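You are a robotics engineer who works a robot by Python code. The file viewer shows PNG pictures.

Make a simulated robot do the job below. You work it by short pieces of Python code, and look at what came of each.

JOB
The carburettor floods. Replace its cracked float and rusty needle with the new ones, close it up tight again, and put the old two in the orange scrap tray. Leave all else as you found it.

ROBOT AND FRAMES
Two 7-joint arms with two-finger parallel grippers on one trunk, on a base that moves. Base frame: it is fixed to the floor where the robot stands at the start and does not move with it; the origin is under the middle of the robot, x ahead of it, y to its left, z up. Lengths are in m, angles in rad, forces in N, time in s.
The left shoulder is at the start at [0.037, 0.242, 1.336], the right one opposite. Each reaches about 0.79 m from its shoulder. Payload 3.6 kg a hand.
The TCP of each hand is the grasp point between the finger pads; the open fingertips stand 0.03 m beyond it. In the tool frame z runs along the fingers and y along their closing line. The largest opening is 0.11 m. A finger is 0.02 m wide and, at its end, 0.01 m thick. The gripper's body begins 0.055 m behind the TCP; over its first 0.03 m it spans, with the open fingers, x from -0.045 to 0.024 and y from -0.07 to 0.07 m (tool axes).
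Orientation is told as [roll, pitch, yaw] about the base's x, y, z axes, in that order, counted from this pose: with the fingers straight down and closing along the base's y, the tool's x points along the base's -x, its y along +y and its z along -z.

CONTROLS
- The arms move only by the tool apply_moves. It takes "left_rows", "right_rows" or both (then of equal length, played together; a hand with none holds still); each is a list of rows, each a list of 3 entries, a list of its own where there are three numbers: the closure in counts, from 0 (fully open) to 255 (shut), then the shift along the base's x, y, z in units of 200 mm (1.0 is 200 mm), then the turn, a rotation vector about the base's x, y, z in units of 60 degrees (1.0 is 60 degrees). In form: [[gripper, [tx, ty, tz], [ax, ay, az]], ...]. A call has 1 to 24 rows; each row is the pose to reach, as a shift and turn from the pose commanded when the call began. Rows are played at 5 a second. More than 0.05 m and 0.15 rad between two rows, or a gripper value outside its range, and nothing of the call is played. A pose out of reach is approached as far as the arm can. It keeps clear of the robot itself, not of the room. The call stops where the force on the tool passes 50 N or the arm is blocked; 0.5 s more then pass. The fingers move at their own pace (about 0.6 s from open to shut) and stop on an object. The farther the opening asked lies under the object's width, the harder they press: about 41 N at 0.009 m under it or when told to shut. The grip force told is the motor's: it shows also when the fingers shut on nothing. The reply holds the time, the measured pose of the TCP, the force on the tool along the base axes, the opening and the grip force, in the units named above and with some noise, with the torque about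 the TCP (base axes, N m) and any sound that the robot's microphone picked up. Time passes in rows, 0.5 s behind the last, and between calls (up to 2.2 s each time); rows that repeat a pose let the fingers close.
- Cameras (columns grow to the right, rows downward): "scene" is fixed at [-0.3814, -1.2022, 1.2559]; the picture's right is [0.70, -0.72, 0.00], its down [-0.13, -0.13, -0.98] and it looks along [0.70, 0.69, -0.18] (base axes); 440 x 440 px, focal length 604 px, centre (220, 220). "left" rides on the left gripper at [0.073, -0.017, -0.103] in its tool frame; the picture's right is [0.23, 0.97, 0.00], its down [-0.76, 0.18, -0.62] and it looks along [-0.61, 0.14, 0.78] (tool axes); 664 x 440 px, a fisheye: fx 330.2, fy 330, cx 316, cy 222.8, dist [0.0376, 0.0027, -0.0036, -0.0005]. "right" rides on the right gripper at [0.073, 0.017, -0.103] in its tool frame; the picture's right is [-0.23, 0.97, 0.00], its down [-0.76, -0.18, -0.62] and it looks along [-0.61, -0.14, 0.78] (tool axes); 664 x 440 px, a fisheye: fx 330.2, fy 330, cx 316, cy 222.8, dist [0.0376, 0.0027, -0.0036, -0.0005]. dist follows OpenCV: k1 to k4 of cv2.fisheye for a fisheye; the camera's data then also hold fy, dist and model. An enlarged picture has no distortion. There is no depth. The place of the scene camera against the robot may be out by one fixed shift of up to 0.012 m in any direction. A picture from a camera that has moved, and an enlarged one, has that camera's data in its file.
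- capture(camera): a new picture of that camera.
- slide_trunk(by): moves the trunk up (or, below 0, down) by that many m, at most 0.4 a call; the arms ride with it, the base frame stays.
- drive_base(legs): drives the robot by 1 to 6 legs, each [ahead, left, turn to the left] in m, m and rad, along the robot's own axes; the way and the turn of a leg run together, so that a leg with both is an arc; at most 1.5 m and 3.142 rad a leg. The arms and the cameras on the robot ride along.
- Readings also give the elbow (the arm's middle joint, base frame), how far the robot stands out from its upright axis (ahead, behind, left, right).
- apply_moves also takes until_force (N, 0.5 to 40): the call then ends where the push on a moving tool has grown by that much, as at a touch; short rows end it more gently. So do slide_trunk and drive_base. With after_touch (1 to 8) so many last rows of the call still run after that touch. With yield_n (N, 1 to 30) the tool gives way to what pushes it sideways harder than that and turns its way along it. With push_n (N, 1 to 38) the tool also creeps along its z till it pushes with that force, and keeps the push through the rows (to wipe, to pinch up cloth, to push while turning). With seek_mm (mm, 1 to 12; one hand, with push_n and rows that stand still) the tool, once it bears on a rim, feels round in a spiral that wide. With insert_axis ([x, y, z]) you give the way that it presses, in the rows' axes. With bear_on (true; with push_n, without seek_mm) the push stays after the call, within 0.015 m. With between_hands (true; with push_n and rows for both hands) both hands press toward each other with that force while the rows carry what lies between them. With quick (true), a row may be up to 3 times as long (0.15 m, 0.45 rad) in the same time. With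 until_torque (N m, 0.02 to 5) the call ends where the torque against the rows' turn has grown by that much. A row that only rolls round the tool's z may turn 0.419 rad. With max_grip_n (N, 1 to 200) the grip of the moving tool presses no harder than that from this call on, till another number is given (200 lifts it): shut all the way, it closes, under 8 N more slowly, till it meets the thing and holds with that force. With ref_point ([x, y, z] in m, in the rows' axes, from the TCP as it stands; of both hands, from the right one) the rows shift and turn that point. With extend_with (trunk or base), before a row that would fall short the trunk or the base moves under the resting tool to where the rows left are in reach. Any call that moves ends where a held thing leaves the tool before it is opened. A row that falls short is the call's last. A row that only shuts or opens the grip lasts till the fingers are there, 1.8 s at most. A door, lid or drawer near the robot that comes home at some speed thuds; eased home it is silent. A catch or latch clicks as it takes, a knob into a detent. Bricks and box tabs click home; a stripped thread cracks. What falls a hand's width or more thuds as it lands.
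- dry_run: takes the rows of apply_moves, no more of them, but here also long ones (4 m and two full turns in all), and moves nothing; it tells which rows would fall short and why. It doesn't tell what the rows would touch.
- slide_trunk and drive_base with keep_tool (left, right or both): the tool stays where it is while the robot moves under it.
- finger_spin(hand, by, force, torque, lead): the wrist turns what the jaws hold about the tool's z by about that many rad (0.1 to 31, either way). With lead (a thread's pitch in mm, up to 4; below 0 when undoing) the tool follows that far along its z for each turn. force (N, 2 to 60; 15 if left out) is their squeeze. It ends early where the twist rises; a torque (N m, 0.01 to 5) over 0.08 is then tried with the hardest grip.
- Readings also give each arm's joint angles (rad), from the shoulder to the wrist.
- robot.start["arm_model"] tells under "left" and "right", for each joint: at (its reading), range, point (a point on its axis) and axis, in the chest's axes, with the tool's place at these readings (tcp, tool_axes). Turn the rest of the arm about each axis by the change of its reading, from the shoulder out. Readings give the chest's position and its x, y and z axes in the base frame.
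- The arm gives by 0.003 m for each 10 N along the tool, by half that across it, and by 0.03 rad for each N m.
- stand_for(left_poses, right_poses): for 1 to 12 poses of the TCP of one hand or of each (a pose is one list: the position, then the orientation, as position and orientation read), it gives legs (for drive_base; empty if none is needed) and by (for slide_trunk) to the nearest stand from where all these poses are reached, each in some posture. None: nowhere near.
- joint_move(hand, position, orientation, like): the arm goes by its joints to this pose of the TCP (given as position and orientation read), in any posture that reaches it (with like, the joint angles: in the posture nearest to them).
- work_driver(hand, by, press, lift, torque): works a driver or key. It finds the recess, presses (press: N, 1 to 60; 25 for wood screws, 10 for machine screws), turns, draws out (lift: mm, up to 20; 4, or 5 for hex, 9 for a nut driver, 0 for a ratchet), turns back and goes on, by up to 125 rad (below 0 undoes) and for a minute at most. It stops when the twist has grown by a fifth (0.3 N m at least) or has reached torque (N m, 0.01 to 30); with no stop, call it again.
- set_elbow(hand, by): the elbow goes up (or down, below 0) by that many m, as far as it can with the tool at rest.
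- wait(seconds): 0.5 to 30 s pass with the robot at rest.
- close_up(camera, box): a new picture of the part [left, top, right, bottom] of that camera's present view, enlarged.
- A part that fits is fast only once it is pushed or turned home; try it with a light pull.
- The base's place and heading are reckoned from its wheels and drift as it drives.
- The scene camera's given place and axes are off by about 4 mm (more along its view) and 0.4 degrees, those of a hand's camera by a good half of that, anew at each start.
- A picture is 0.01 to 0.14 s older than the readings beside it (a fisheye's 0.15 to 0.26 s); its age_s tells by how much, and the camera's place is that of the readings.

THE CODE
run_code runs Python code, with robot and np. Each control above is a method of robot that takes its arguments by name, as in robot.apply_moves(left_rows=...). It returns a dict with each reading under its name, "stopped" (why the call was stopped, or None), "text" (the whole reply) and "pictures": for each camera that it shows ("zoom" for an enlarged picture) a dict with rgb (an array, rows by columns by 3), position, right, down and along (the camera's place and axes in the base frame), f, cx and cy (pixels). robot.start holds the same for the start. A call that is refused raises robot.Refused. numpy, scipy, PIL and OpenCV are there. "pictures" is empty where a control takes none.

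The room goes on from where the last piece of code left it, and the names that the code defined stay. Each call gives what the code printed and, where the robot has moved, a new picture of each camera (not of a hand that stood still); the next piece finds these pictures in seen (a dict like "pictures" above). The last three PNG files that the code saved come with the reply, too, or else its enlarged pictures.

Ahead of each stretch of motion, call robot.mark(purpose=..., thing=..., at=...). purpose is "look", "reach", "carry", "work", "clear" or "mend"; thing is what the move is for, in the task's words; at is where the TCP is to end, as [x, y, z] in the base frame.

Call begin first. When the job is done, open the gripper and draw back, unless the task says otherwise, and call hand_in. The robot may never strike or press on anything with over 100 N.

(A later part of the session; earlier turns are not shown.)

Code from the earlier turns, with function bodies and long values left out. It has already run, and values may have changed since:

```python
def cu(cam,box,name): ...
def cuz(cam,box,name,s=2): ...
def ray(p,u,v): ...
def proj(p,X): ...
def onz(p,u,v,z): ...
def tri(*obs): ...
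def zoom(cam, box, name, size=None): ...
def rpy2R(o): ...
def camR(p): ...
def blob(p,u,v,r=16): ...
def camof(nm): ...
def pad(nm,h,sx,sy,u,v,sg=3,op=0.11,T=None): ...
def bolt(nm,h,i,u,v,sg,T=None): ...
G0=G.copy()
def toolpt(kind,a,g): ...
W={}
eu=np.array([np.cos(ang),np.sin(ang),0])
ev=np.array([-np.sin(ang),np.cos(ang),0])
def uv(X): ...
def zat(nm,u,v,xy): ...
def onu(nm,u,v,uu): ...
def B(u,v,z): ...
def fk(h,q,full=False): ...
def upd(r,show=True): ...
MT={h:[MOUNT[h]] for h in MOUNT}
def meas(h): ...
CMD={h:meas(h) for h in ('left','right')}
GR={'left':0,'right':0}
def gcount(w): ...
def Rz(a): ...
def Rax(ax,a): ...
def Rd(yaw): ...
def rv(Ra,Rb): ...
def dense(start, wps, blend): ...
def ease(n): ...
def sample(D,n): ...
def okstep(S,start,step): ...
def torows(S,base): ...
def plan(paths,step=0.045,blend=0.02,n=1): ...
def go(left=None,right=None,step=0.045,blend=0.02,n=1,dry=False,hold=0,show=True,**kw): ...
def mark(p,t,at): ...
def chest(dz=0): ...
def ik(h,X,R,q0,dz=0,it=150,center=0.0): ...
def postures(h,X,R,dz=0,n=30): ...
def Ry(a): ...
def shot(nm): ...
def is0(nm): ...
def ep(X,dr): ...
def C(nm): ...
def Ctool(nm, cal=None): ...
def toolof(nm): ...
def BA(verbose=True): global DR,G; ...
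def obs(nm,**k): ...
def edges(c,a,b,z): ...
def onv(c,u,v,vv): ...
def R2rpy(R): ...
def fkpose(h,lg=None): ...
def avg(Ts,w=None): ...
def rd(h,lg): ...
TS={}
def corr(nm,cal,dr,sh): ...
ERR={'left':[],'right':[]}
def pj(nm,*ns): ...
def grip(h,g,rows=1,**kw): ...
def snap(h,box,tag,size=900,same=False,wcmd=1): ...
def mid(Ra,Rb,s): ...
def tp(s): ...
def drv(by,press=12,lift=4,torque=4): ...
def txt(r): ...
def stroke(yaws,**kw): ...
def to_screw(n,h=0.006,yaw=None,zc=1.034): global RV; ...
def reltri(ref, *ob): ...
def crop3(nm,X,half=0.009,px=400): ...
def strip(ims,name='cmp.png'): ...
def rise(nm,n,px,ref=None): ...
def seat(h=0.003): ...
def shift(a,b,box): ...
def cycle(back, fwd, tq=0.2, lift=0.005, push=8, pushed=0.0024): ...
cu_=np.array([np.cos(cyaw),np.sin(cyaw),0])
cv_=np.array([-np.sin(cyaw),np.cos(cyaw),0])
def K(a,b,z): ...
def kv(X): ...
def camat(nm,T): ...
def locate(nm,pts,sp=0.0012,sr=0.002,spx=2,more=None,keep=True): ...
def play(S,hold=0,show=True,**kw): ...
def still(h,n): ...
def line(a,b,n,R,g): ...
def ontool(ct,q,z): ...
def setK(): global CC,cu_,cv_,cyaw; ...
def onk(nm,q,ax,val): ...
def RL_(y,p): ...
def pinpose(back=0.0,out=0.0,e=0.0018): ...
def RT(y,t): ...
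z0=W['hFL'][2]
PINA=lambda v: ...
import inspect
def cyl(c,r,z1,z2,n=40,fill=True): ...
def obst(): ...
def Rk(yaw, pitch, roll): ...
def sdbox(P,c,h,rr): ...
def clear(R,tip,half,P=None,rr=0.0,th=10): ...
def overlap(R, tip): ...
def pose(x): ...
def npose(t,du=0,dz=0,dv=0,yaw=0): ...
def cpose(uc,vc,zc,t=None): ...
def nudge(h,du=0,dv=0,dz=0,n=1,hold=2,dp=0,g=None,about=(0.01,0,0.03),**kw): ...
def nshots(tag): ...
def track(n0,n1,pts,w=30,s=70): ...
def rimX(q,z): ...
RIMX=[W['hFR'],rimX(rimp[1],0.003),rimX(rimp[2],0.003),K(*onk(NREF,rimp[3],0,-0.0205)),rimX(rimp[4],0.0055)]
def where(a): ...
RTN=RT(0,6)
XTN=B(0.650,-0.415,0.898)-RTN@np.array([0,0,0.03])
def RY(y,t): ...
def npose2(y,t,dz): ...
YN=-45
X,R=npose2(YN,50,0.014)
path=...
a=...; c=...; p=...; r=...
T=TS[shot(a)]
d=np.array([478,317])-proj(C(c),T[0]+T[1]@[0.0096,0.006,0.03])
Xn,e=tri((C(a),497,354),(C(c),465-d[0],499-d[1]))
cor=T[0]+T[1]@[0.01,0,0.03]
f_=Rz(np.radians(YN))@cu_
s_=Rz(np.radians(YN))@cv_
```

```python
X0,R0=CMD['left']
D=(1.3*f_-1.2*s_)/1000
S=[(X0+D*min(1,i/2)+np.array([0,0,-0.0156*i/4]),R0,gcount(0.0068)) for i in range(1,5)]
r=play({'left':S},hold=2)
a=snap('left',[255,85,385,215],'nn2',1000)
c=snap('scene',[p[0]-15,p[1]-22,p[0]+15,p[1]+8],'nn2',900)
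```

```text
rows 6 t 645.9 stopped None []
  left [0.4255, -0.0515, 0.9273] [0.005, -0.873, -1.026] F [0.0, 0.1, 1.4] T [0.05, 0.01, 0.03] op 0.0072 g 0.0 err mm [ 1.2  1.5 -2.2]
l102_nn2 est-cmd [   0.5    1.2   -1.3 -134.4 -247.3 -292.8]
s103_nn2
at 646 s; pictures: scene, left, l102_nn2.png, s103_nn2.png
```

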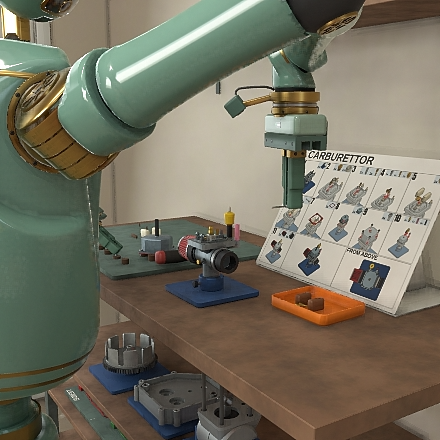

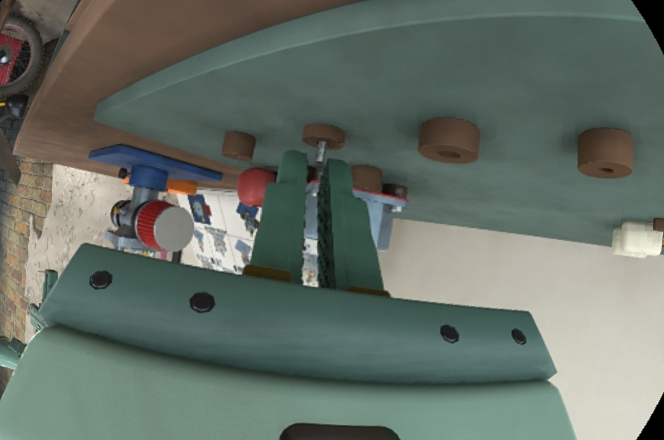

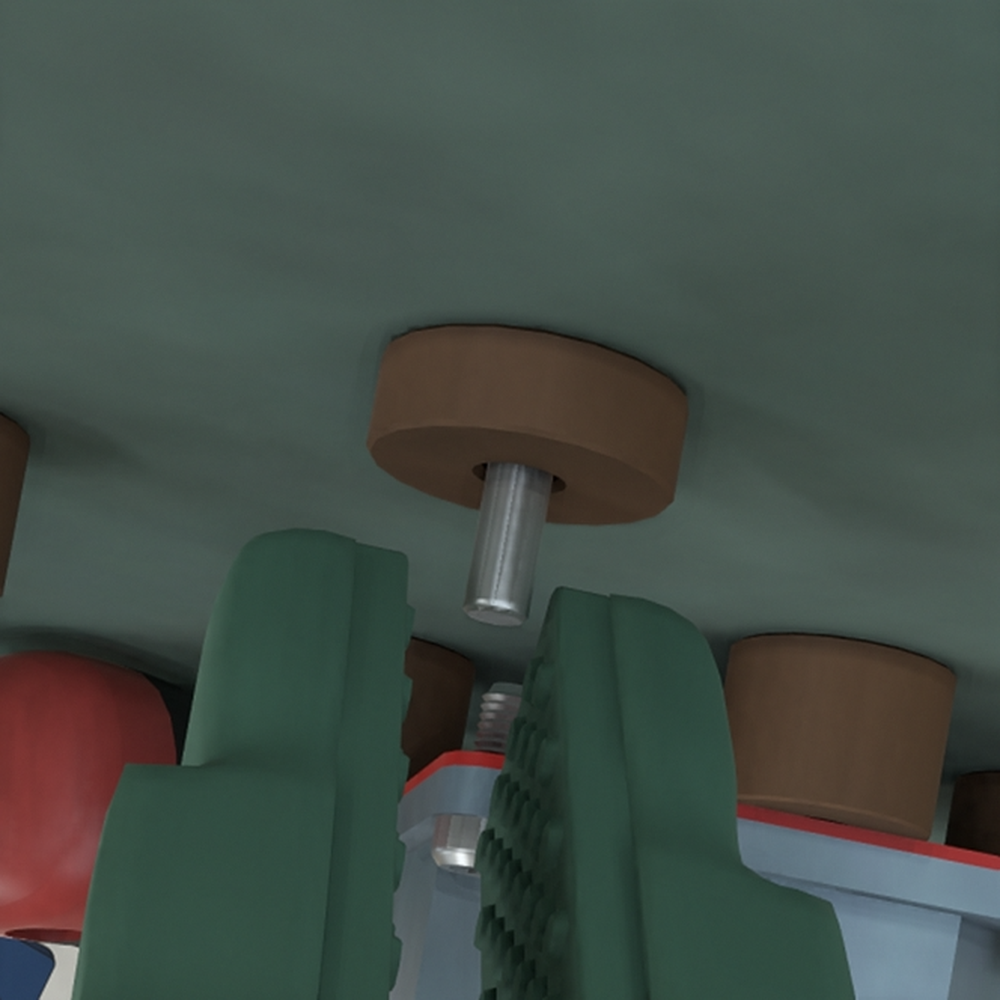

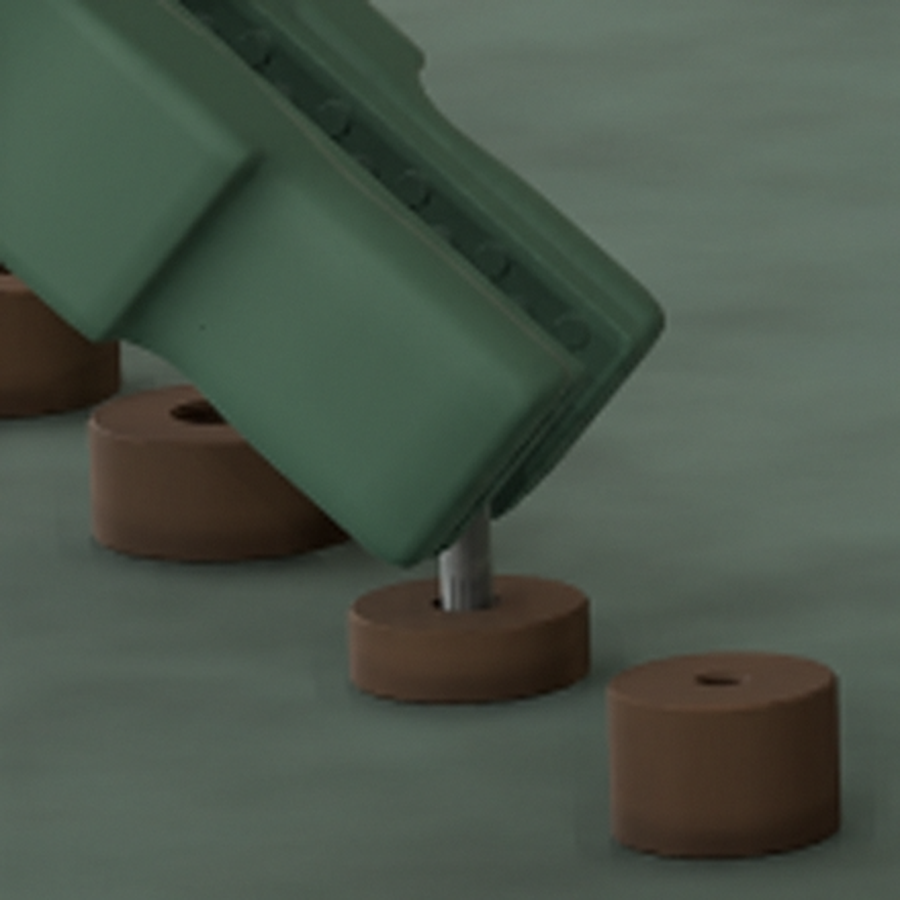

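```python
import types, dis
G=globals(); used={}
def names(code):
    s=set(i.argval for i in dis.get_instructions(code) if i.opname=='LOAD_GLOBAL')
    for k in code.co_consts:
        if isinstance(k,types.CodeType): s|=names(k)
    return s
for n,fn in list(G.items()):
    if isinstance(fn,types.FunctionType) and fn.__globals__ is G:
        for g in names(fn.__code__):
            if g in G and not isinstance(G[g],(types.FunctionType,types.ModuleType,type)): used.setdefault(g,[]).append(n)
print(used)
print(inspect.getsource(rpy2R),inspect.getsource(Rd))
```

```text
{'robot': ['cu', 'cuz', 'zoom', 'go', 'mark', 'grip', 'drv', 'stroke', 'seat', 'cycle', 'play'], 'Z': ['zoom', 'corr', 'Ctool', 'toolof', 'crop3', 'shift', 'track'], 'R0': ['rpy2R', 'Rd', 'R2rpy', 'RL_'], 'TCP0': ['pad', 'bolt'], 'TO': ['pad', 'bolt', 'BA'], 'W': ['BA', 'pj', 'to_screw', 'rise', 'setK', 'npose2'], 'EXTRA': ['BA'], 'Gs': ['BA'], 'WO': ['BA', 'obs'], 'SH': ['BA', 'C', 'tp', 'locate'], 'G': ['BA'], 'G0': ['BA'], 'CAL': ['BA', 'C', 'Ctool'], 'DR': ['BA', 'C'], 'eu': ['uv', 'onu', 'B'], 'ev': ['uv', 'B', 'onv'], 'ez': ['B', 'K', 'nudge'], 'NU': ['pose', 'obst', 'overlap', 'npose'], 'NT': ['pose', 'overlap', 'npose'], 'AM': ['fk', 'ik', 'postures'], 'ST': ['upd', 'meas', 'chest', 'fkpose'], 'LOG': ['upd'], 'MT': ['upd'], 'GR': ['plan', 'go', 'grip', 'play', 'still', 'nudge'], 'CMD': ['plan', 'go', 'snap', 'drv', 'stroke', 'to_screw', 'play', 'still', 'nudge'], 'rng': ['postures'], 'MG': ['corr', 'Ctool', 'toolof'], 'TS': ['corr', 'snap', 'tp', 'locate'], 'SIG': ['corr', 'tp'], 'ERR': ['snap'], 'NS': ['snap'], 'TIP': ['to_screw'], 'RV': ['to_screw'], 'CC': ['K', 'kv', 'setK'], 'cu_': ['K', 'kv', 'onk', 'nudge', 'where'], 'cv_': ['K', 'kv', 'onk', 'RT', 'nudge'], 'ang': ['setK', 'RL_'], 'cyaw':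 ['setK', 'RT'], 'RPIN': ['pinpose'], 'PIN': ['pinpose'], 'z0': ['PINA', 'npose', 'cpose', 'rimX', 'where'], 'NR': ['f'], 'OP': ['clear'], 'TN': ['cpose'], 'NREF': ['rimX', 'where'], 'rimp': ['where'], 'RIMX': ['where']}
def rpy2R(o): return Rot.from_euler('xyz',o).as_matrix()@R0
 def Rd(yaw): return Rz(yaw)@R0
at 646 s; pictures: none, as the robot has not moved
```

```python
R0=np.diag([-1.,1,-1]); MT['left'].pop(); ERR['left'].pop()
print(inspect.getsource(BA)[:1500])
del TS[shot(a)]
a=snap('left',[255,85,385,215],'nn2b',1000)
T=TS[shot(a)]
Xn2,e=tri((C(a),496,611),(C(c),465,499)); cor=T[0]+T[1]@[0.01,0,0.03]
print(np.round(uv(Xn2),4),e,'needle-corner',np.round(np.array([(Xn2-cor)@f_,(Xn2-cor)@s_,(Xn2-cor)[2]])*1000,2))
for yy in (0.0045,-0.0045): print(np.round(proj(C(c),T[0]+T[1]@[0.0096,yy,0.03]),1))
```

```text
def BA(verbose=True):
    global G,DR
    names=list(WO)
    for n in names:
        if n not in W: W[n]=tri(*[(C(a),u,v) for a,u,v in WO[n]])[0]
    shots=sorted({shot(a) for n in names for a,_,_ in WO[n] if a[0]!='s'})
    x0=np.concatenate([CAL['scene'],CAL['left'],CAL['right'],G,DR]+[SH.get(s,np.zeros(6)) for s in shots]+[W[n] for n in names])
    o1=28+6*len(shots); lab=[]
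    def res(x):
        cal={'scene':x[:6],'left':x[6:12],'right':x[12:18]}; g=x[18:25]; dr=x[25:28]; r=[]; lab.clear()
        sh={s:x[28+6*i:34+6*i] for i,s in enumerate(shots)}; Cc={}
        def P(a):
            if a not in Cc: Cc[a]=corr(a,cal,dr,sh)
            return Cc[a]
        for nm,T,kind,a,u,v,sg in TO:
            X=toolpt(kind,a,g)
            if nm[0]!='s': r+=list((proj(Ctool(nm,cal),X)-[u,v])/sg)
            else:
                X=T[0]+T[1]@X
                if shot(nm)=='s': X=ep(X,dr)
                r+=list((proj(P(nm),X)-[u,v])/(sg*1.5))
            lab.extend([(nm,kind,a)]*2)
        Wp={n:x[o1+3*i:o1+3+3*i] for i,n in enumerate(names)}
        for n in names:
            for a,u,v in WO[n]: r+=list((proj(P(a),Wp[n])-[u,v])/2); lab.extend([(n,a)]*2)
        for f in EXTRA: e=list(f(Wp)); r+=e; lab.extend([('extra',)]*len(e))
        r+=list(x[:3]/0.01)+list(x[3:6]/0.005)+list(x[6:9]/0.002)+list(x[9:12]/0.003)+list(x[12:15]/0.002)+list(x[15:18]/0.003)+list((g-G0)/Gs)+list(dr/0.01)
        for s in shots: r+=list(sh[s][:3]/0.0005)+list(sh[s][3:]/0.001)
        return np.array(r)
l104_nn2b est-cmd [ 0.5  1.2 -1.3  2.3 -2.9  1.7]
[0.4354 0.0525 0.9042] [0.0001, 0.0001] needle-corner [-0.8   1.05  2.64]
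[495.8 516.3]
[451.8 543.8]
at 646 s; pictures: l104_nn2b.png
```

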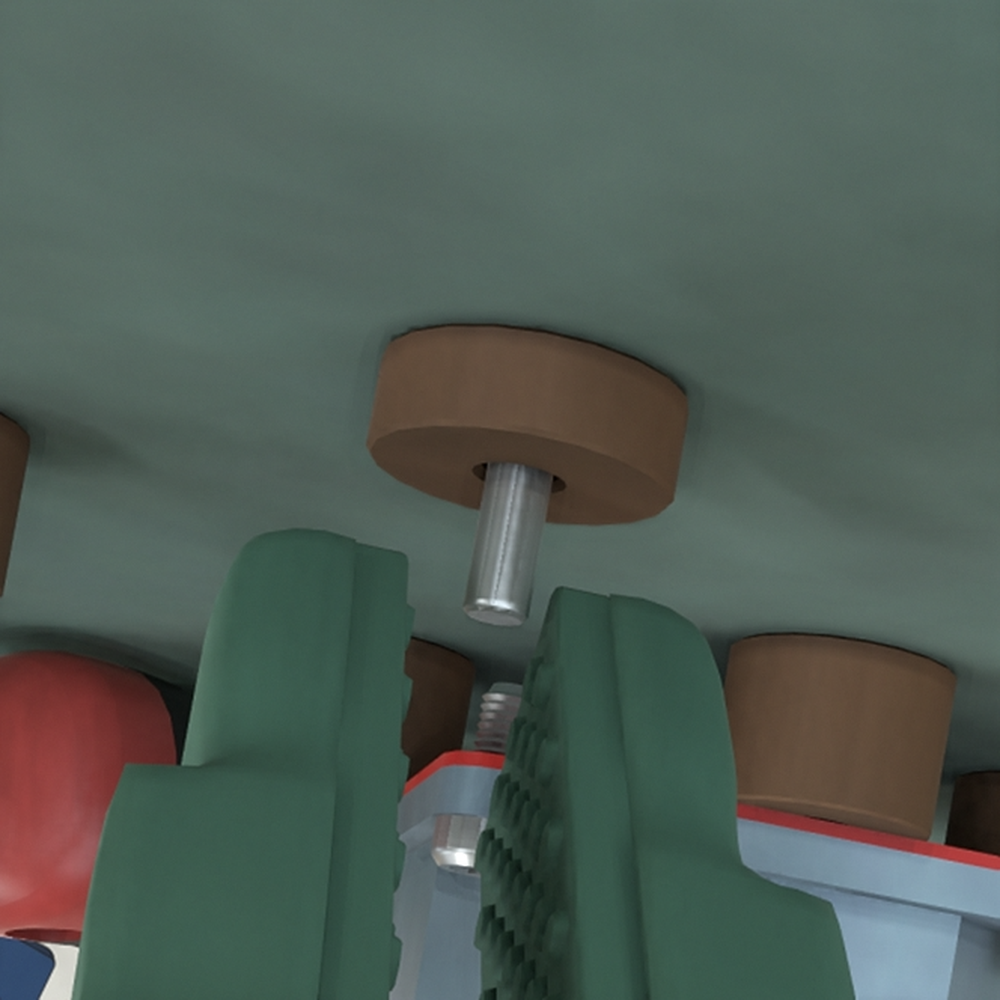

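```python
G=np.array(G0).copy()
Xa,Ra=CMD['left']; Xb=Xa+(-0.7*f_+1.0*s_)/1000
r=play({'left':[(Xb,Ra,GR['left'])]*2+[(Xb,Ra,gcount(0.0015))]*3})
a=snap('left',[255,85,385,215],'nn3',1000)
c=snap('scene',[p[0]-15,p[1]-22,p[0]+15,p[1]+8],'nn3',900)
```

```text
rows 5 t 647.2 stopped None []
  left [0.4257, -0.0519, 0.9287] [0.004, -0.871, -1.025] F [0.7, 0.7, 0.0] T [-0.01, -0.01, 0.03] op 0.003 g 15.6 err mm [ 0.9  0.  -0.8]
l105_nn3 est-cmd [ 0.1  0.1 -0.8  2.6 -2.2  1.3]
s106_nn3
at 647 s; pictures: scene, left, l105_nn3.png, s106_nn3.png
```

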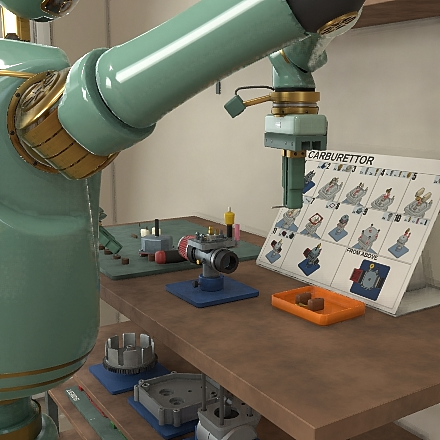

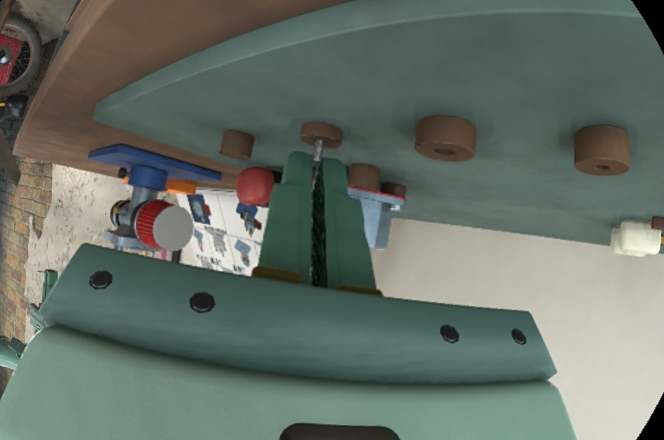

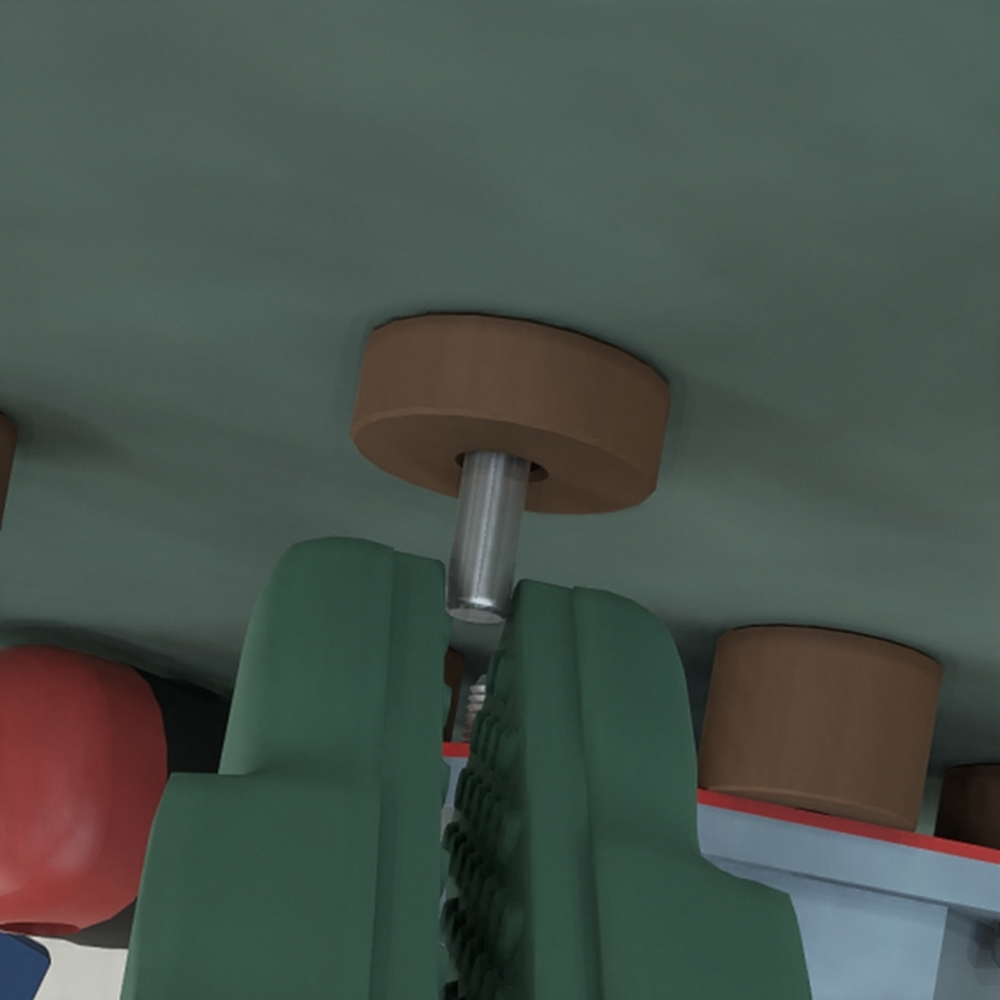

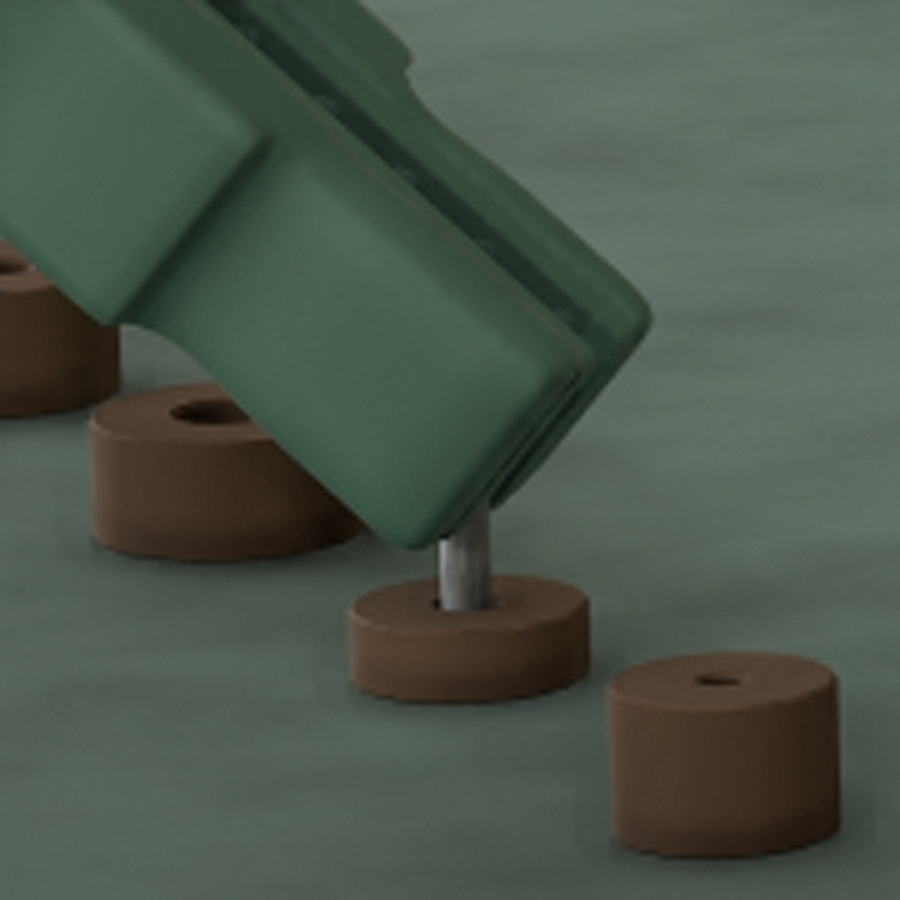

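```python
Xa,Ra=CMD['left']
XH,RH=cpose(-16.6,0.4,24)
best=None
for (uu,tt) in [(0.545,42),(0.56,38),(0.56,32),(0.54,24),(0.52,15)]:
    path=[(Xa+[0,0,0.03],Ra),(Xa+[0,0,0.09]+0.03*eu,RY(-42,46)),(B(uu,-0.08,1.07),RY(-22,tt)),(XH+[0,0,0.035]+0.015*eu+0.02*ev,RY(-3,(tt+50)/2)),(XH+[0,0,0.018],RY(0,49)),(XH,RH)]
    print(uu,tt,end=' '); r=go(left=path,dry=True,step=0.04,blend=0.015)
    if 'every row is in reach' in r['text']: best=path; break
if best:
    mark('carry','new needle',cpose(-16,0,9.2)[0])
    r=go(left=[(Xa+[0,0,0.012],Ra)],step=0.005)
    a0=snap('left',[255,85,385,215],'nn4',800)
    if r['left_opening']>0.002:
        r=go(left=best,step=0.04,blend=0.015,hold=2); print(r['left_joint angles'])
        a,c=nshots('nn5')
```

```text
0.545 42 16 rows: every row is in reach
rows 4 t 648.3 stopped None
["left joints allow a turn about the tool's z of: [2.443, -4.538]"]
  left [0.4242, -0.0519, 0.9407] [0.008, -0.872, -1.027] F [0.7, 0.6, -0.7] T [-0.02, -0.01, -0.01] op 0.003 g 16.3 err mm [-0.6  0.  -0.8]
l107_nn4 est-cmd [-1.   0.4 -0.8  3.9 -3.   1.5]
rows 18 t 652.0 stopped None
["left joints allow a turn about the tool's z of: [5.934, -0.175]"]
  left [0.3894, -0.3828, 1.0372] [0.008, -0.874, -0.239] F [-0.2, -0.6, 0.4] T [0.02, 0.0, -0.02] op 0.003 g 16.3 err mm [-0.9  1.8 -1.7]
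[1.552, 0.374, -1.724, 2.429, 1.52, -2.498, 2.92]
l108_nn5 est-cmd [-0.5  1.9 -1.4  3.2 -2.7  3.8]
s109_nn5
at 652 s; pictures: scene, left, l107_nn4.png, l108_nn5.png, s109_nn5.png
```

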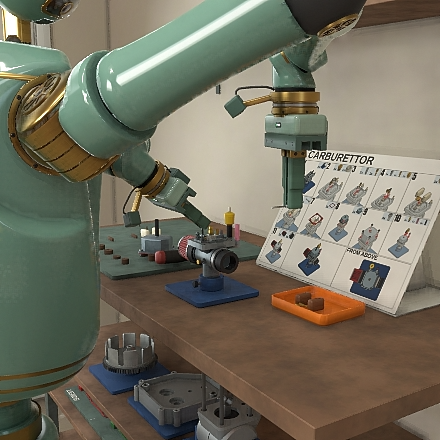

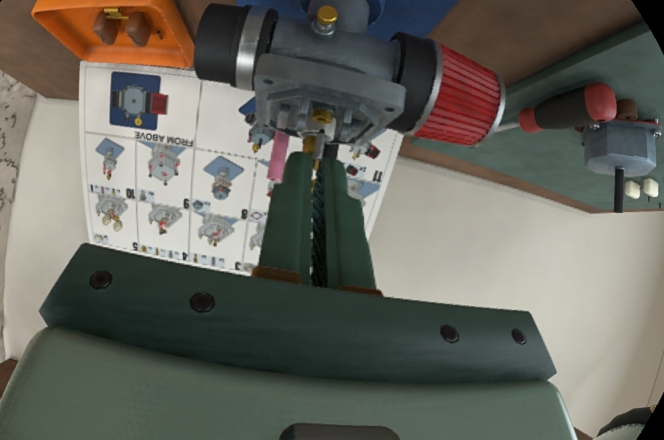

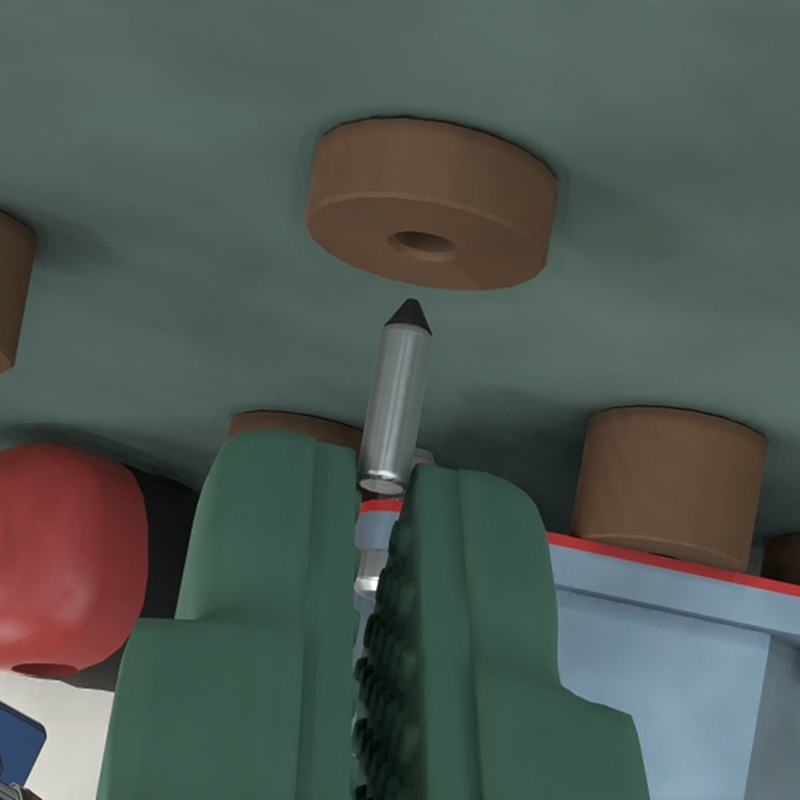

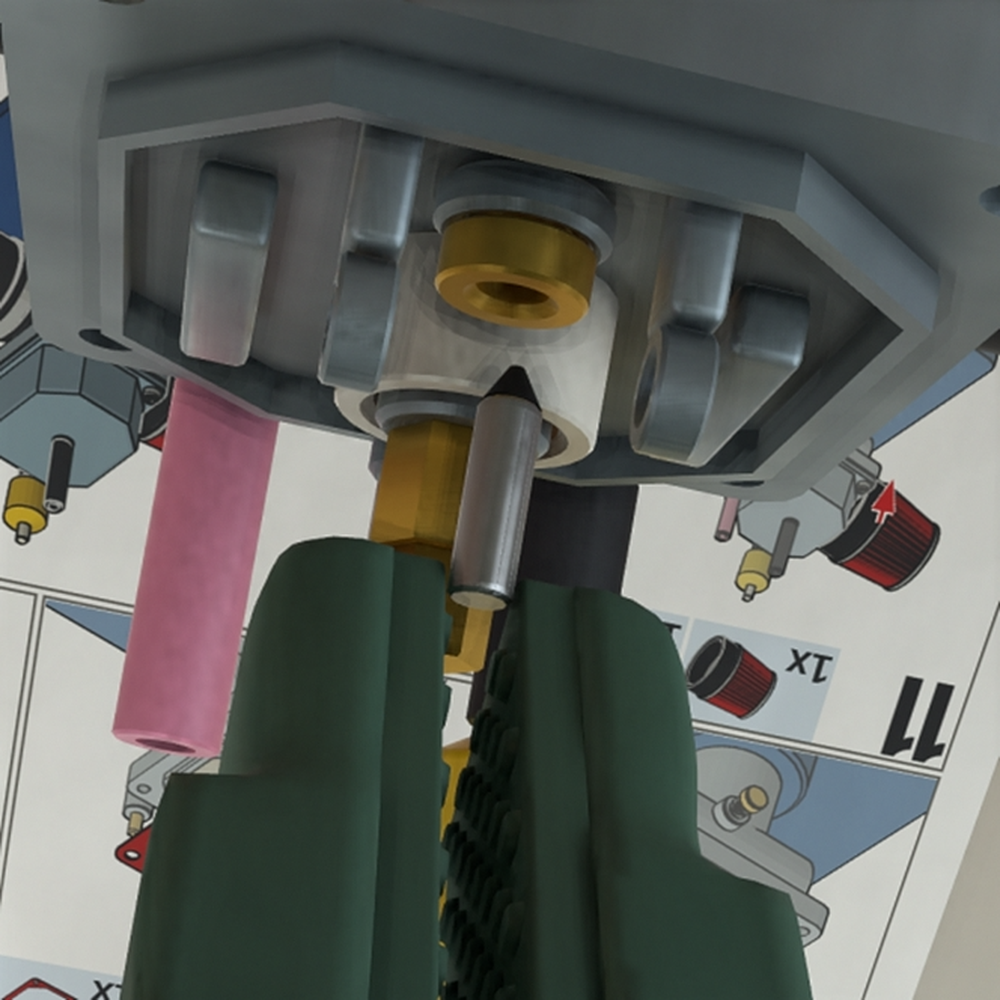

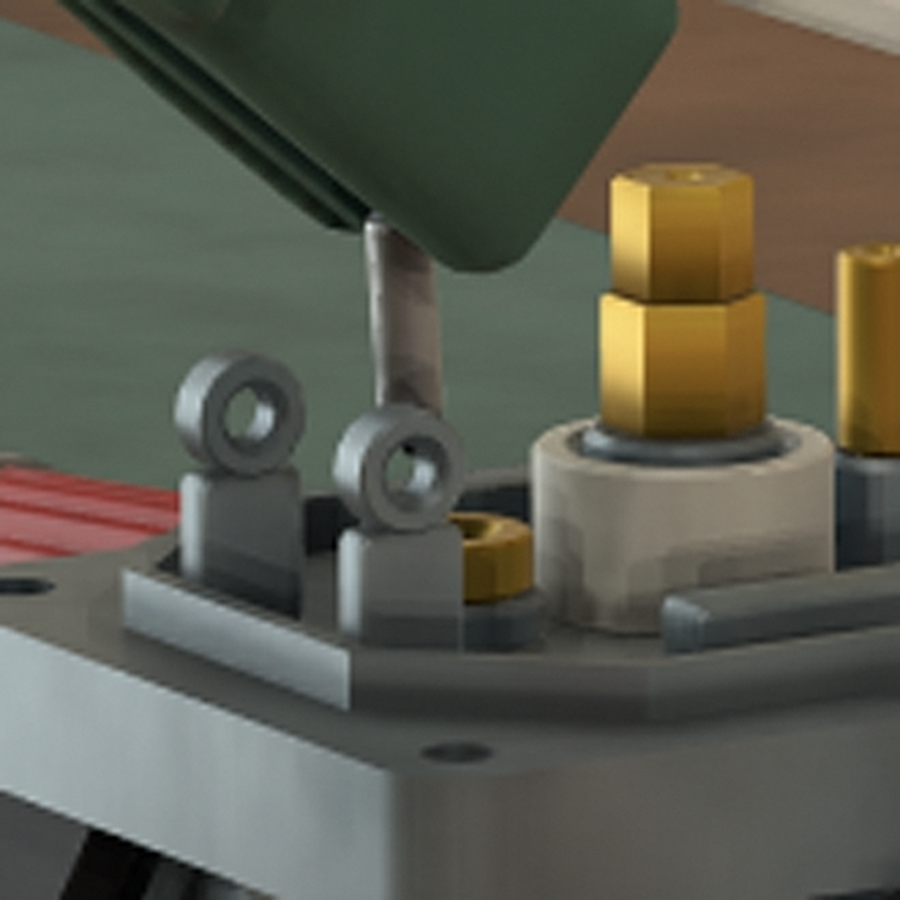

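```python
T=locate(a,[(RIMX[1],(331,104)),(RIMX[2],(798,211)),(W['seat'],(513,293)),(W['hBR'],(105,340))])
print('corner',np.round((kv(T[0]+T[1]@[0.01,0,0.03])-[0,0,z0])*1000,2))
print('seat in scene',np.round(proj(C(c),W['seat']),1), np.round(proj(C(c),W['hFR']),1))
for nm,q1,q2 in [('tip',(517,367),(414,455)),('top',(481,598),(401,212))]:
    X,e=tri((C(a),*q1),(C(c),q2[0]-3,q2[1])); print(nm,np.round((kv(X)-[0,0,z0])*1000,2),e,np.round(T[1].T@(X-T[0])*1000,2))
```

```text
locate d [ 0.1 -0.9  0.1  1.2  0.3 -0.1] res [-0.1 -1.6 -0.   1.7 -0.7  0.6  0.8 -0.9]
corner [-16.9    1.06  23.09]
seat in scene [451.1 534.2] [457.7 752.5]
tip [-18.22   0.8   11.2 ] [0.0001, 0.0001] [19.96 -0.32 36.62]
top [-18.91   0.99  25.65] [0.0001, 0.0001] [ 9.33 -0.05 26.82]
at 652 s; pictures: none, as the robot has not moved
```

```python
r=nudge('left',2.2,-0.8,-2.0,n=2,hold=1)
a,c=nshots('nn6')
```

```text
rows 3 t 652.8 stopped None []
  left [0.3924, -0.3868, 1.0367] [0.006, -0.872, -0.239] F [0.6, 0.5, -0.2] T [0.03, 0.02, 0.02] op 0.003 g 16.6 err mm [ 0.1 -0.9 -0.2]
  mean None
l110_nn6 est-cmd [-0.2 -0.5 -0.8  3.1 -1.1  3.3]
s111_nn6
at 653 s; pictures: scene, left, l110_nn6.png, s111_nn6.png
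```

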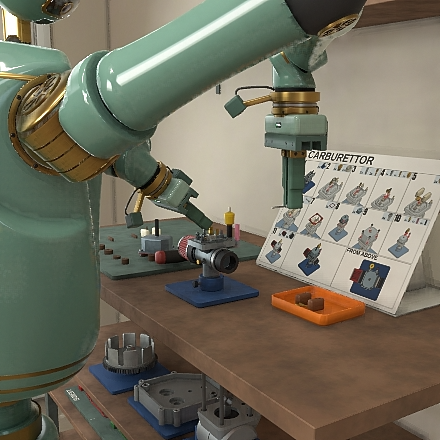

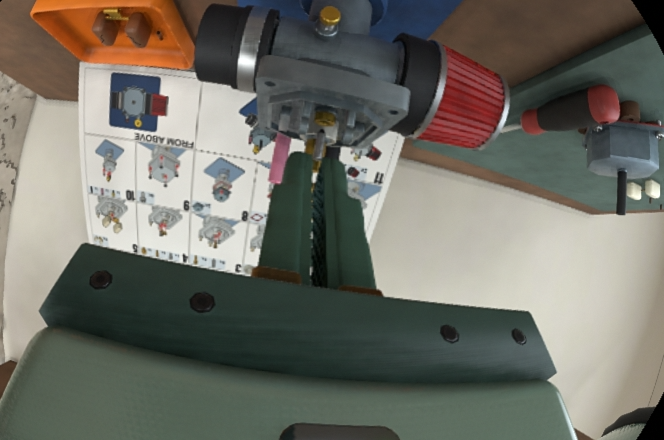

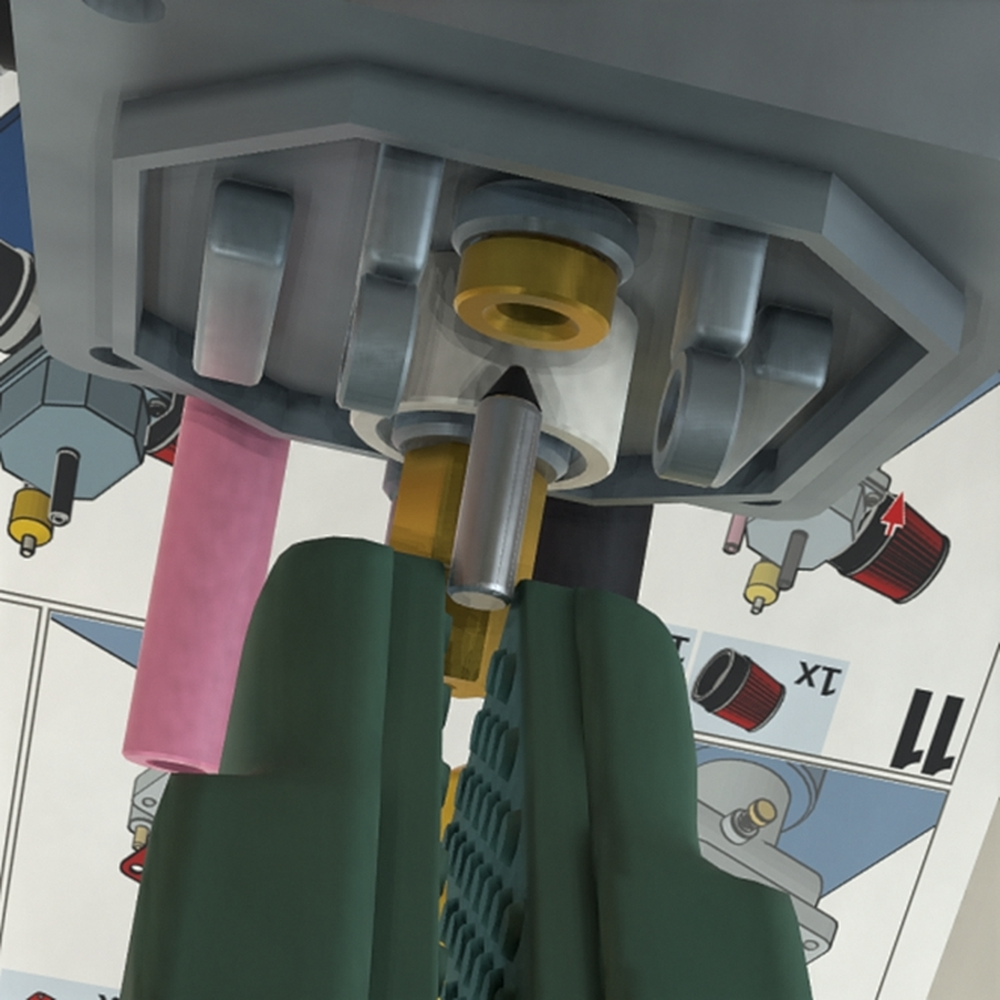

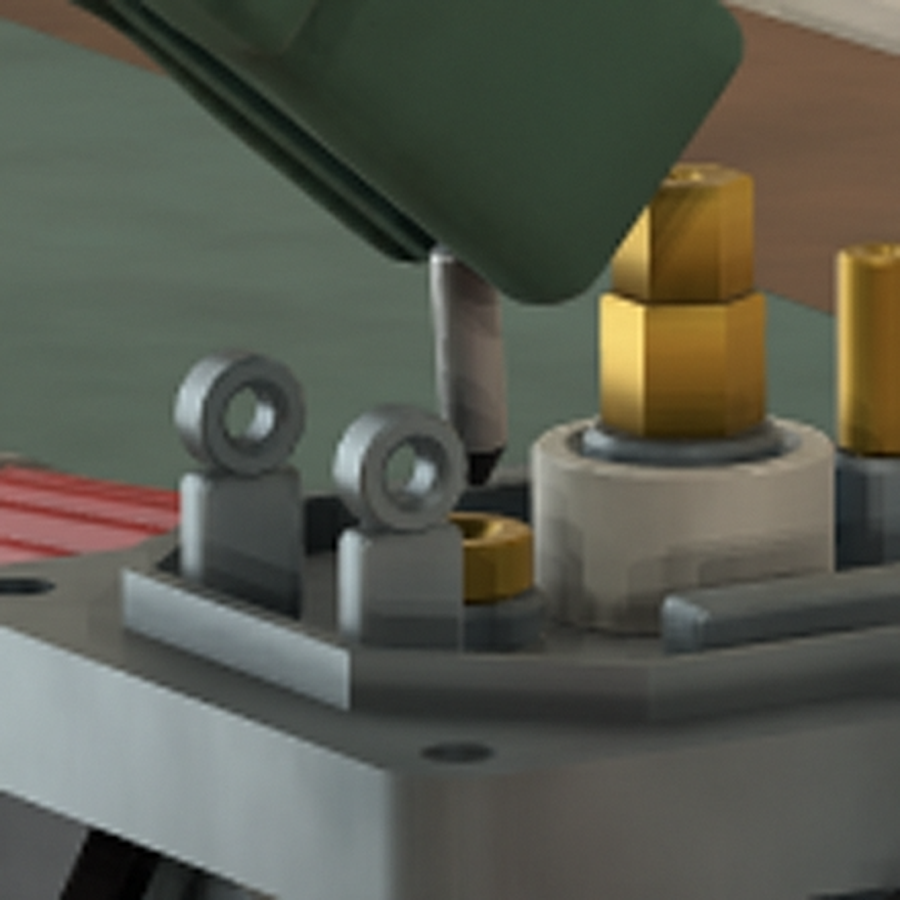

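```python
Xa,Ra=CMD['left']; dl=(-1.1*cu_+0.4*cv_)/1000
S=[(Xa+dl+[0,0,-z/1000],Ra,GR['left']) for z in (0.5,1.5,3,4.5,6,7)]
r=play({'left':S},until_force=3)
a,c=nshots('nn7')
```

```text
rows 6 t 654.3 stopped None []
  left [0.3912, -0.3851, 1.028] [0.005, -0.875, -0.238] F [1.4, -0.5, 1.0] T [-0.01, -0.04, -0.03] op 0.003 g 15.8 err mm [-0.1  0.1 -1.9]
l112_nn7 est-cmd [-0.4  0.7 -1.9  3.  -3.   2.4]
s113_nn7
at 654 s; pictures: scene, left, l112_nn7.png, s113_nn7.png
```

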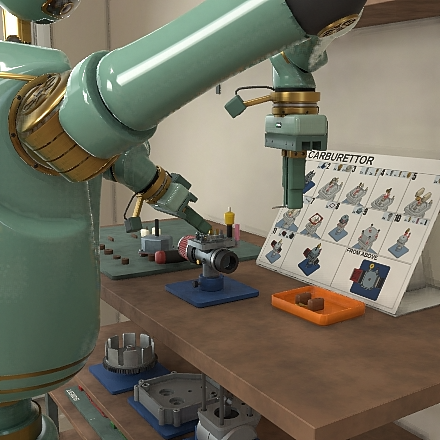

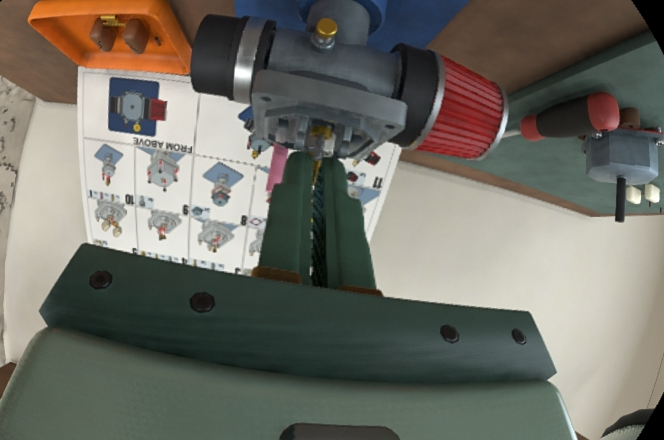

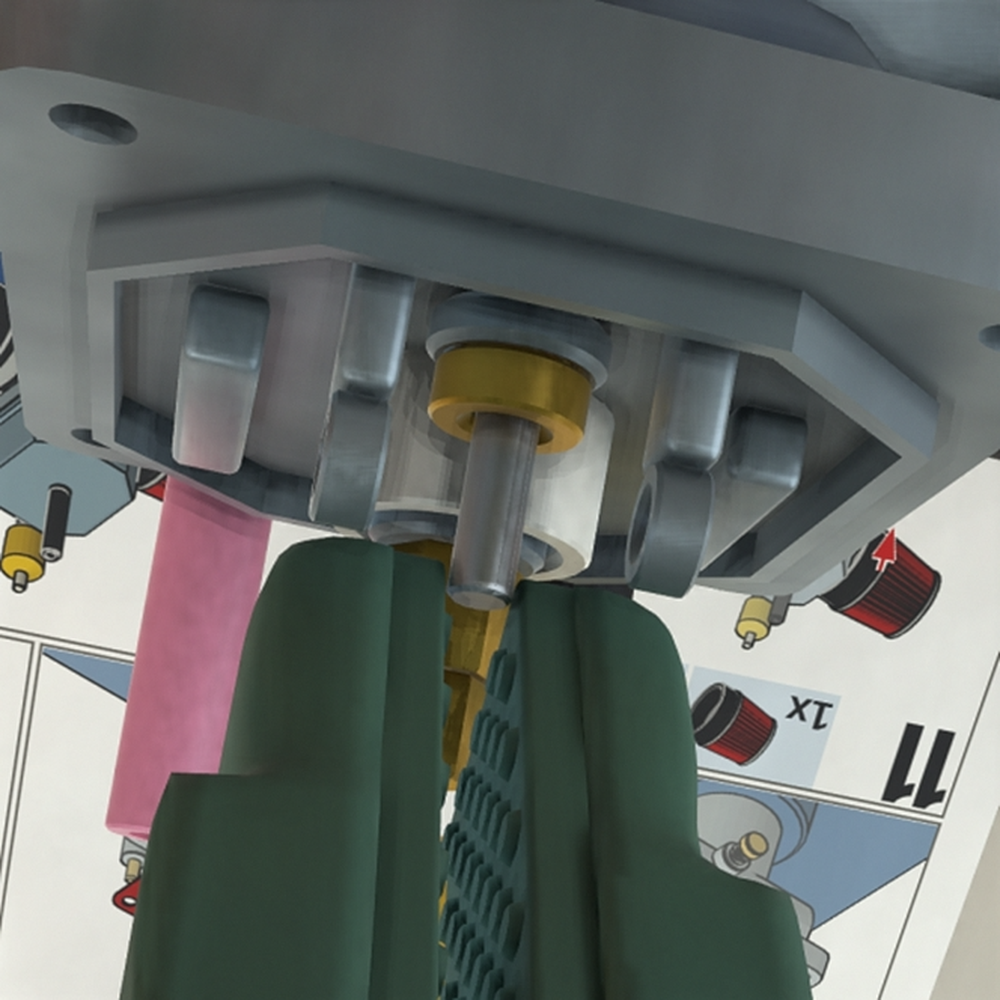

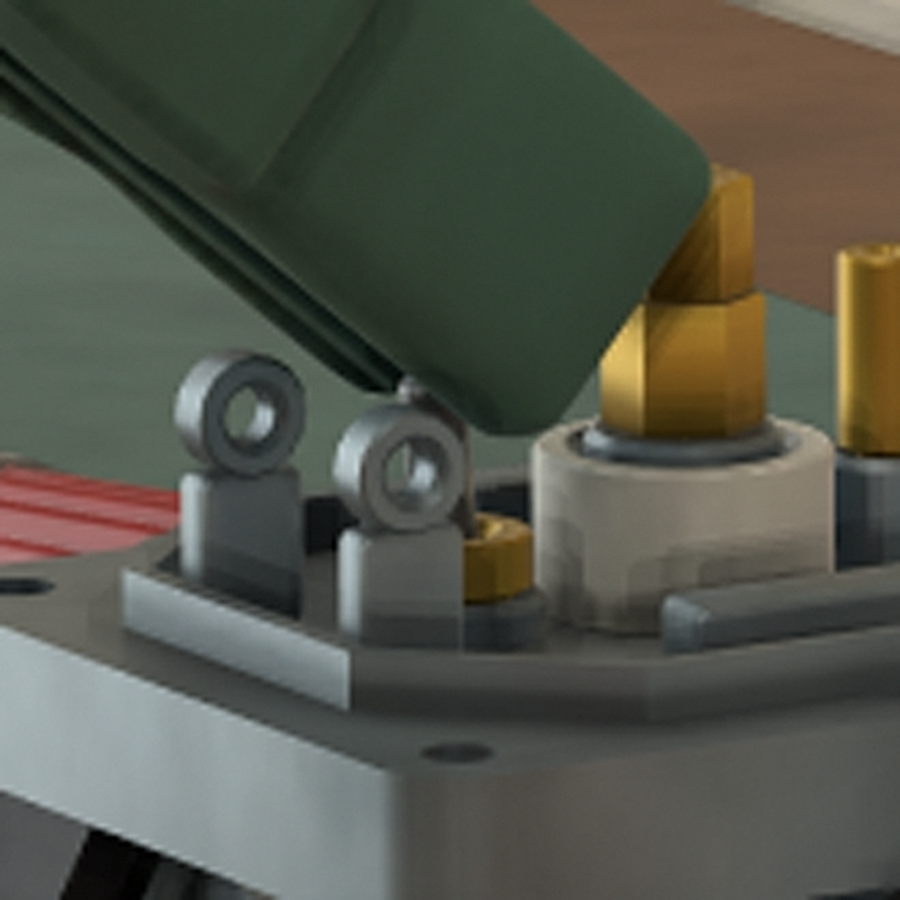

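```python
Xa,Ra=CMD['left']; dl=(0.1*cu_)/1000
S=[(Xa+dl+[0,0,-z/1000],Ra,GR['left']) for z in (1,2,3,3.6,4.2,4.8)]
r=play({'left':S},until_force=4)
a,c=nshots('nn8'); T=where(a)
```

```text
rows 6 t 656.2 stopped stopped in row 6 (left hand): the force on the tool changed by as much as was asked; the commanded pose now lies on the row's line, as far along as the tool got ["stopped in row 6 (left hand): the force on the tool changed by as much as was asked; the commanded pose now lies on the row's line, as far along as the tool got"]
  left [0.3913, -0.385, 1.0253] [0.005, -0.877, -0.238] F [1.0, -1.3, 1.3] T [-0.05, -0.11, -0.02] op 0.003 g 16.0 err mm [0. 0. 0.]
l114_nn8 est-cmd [-0.3  0.8 -0.4 -0.1  1.1 -0.9]
s115_nn8
[(81, 206, 0.99), (310, 325, 0.95), (782, 431, 0.98), (496, 471, 0.95), (208, 426, 0.99)]
locate d [-0.6 -0.8  0.6 -0.1 -0.1  0. ] res [-0.9 -0.9  0.8  0.3 -0.7 -0.4  0.6  0.8  0.   0.4]
corner [-16.37   0.03  10.69] pitch 50.20
at 656 s; pictures: scene, l114_nn8.png, s115_nn8.png
```

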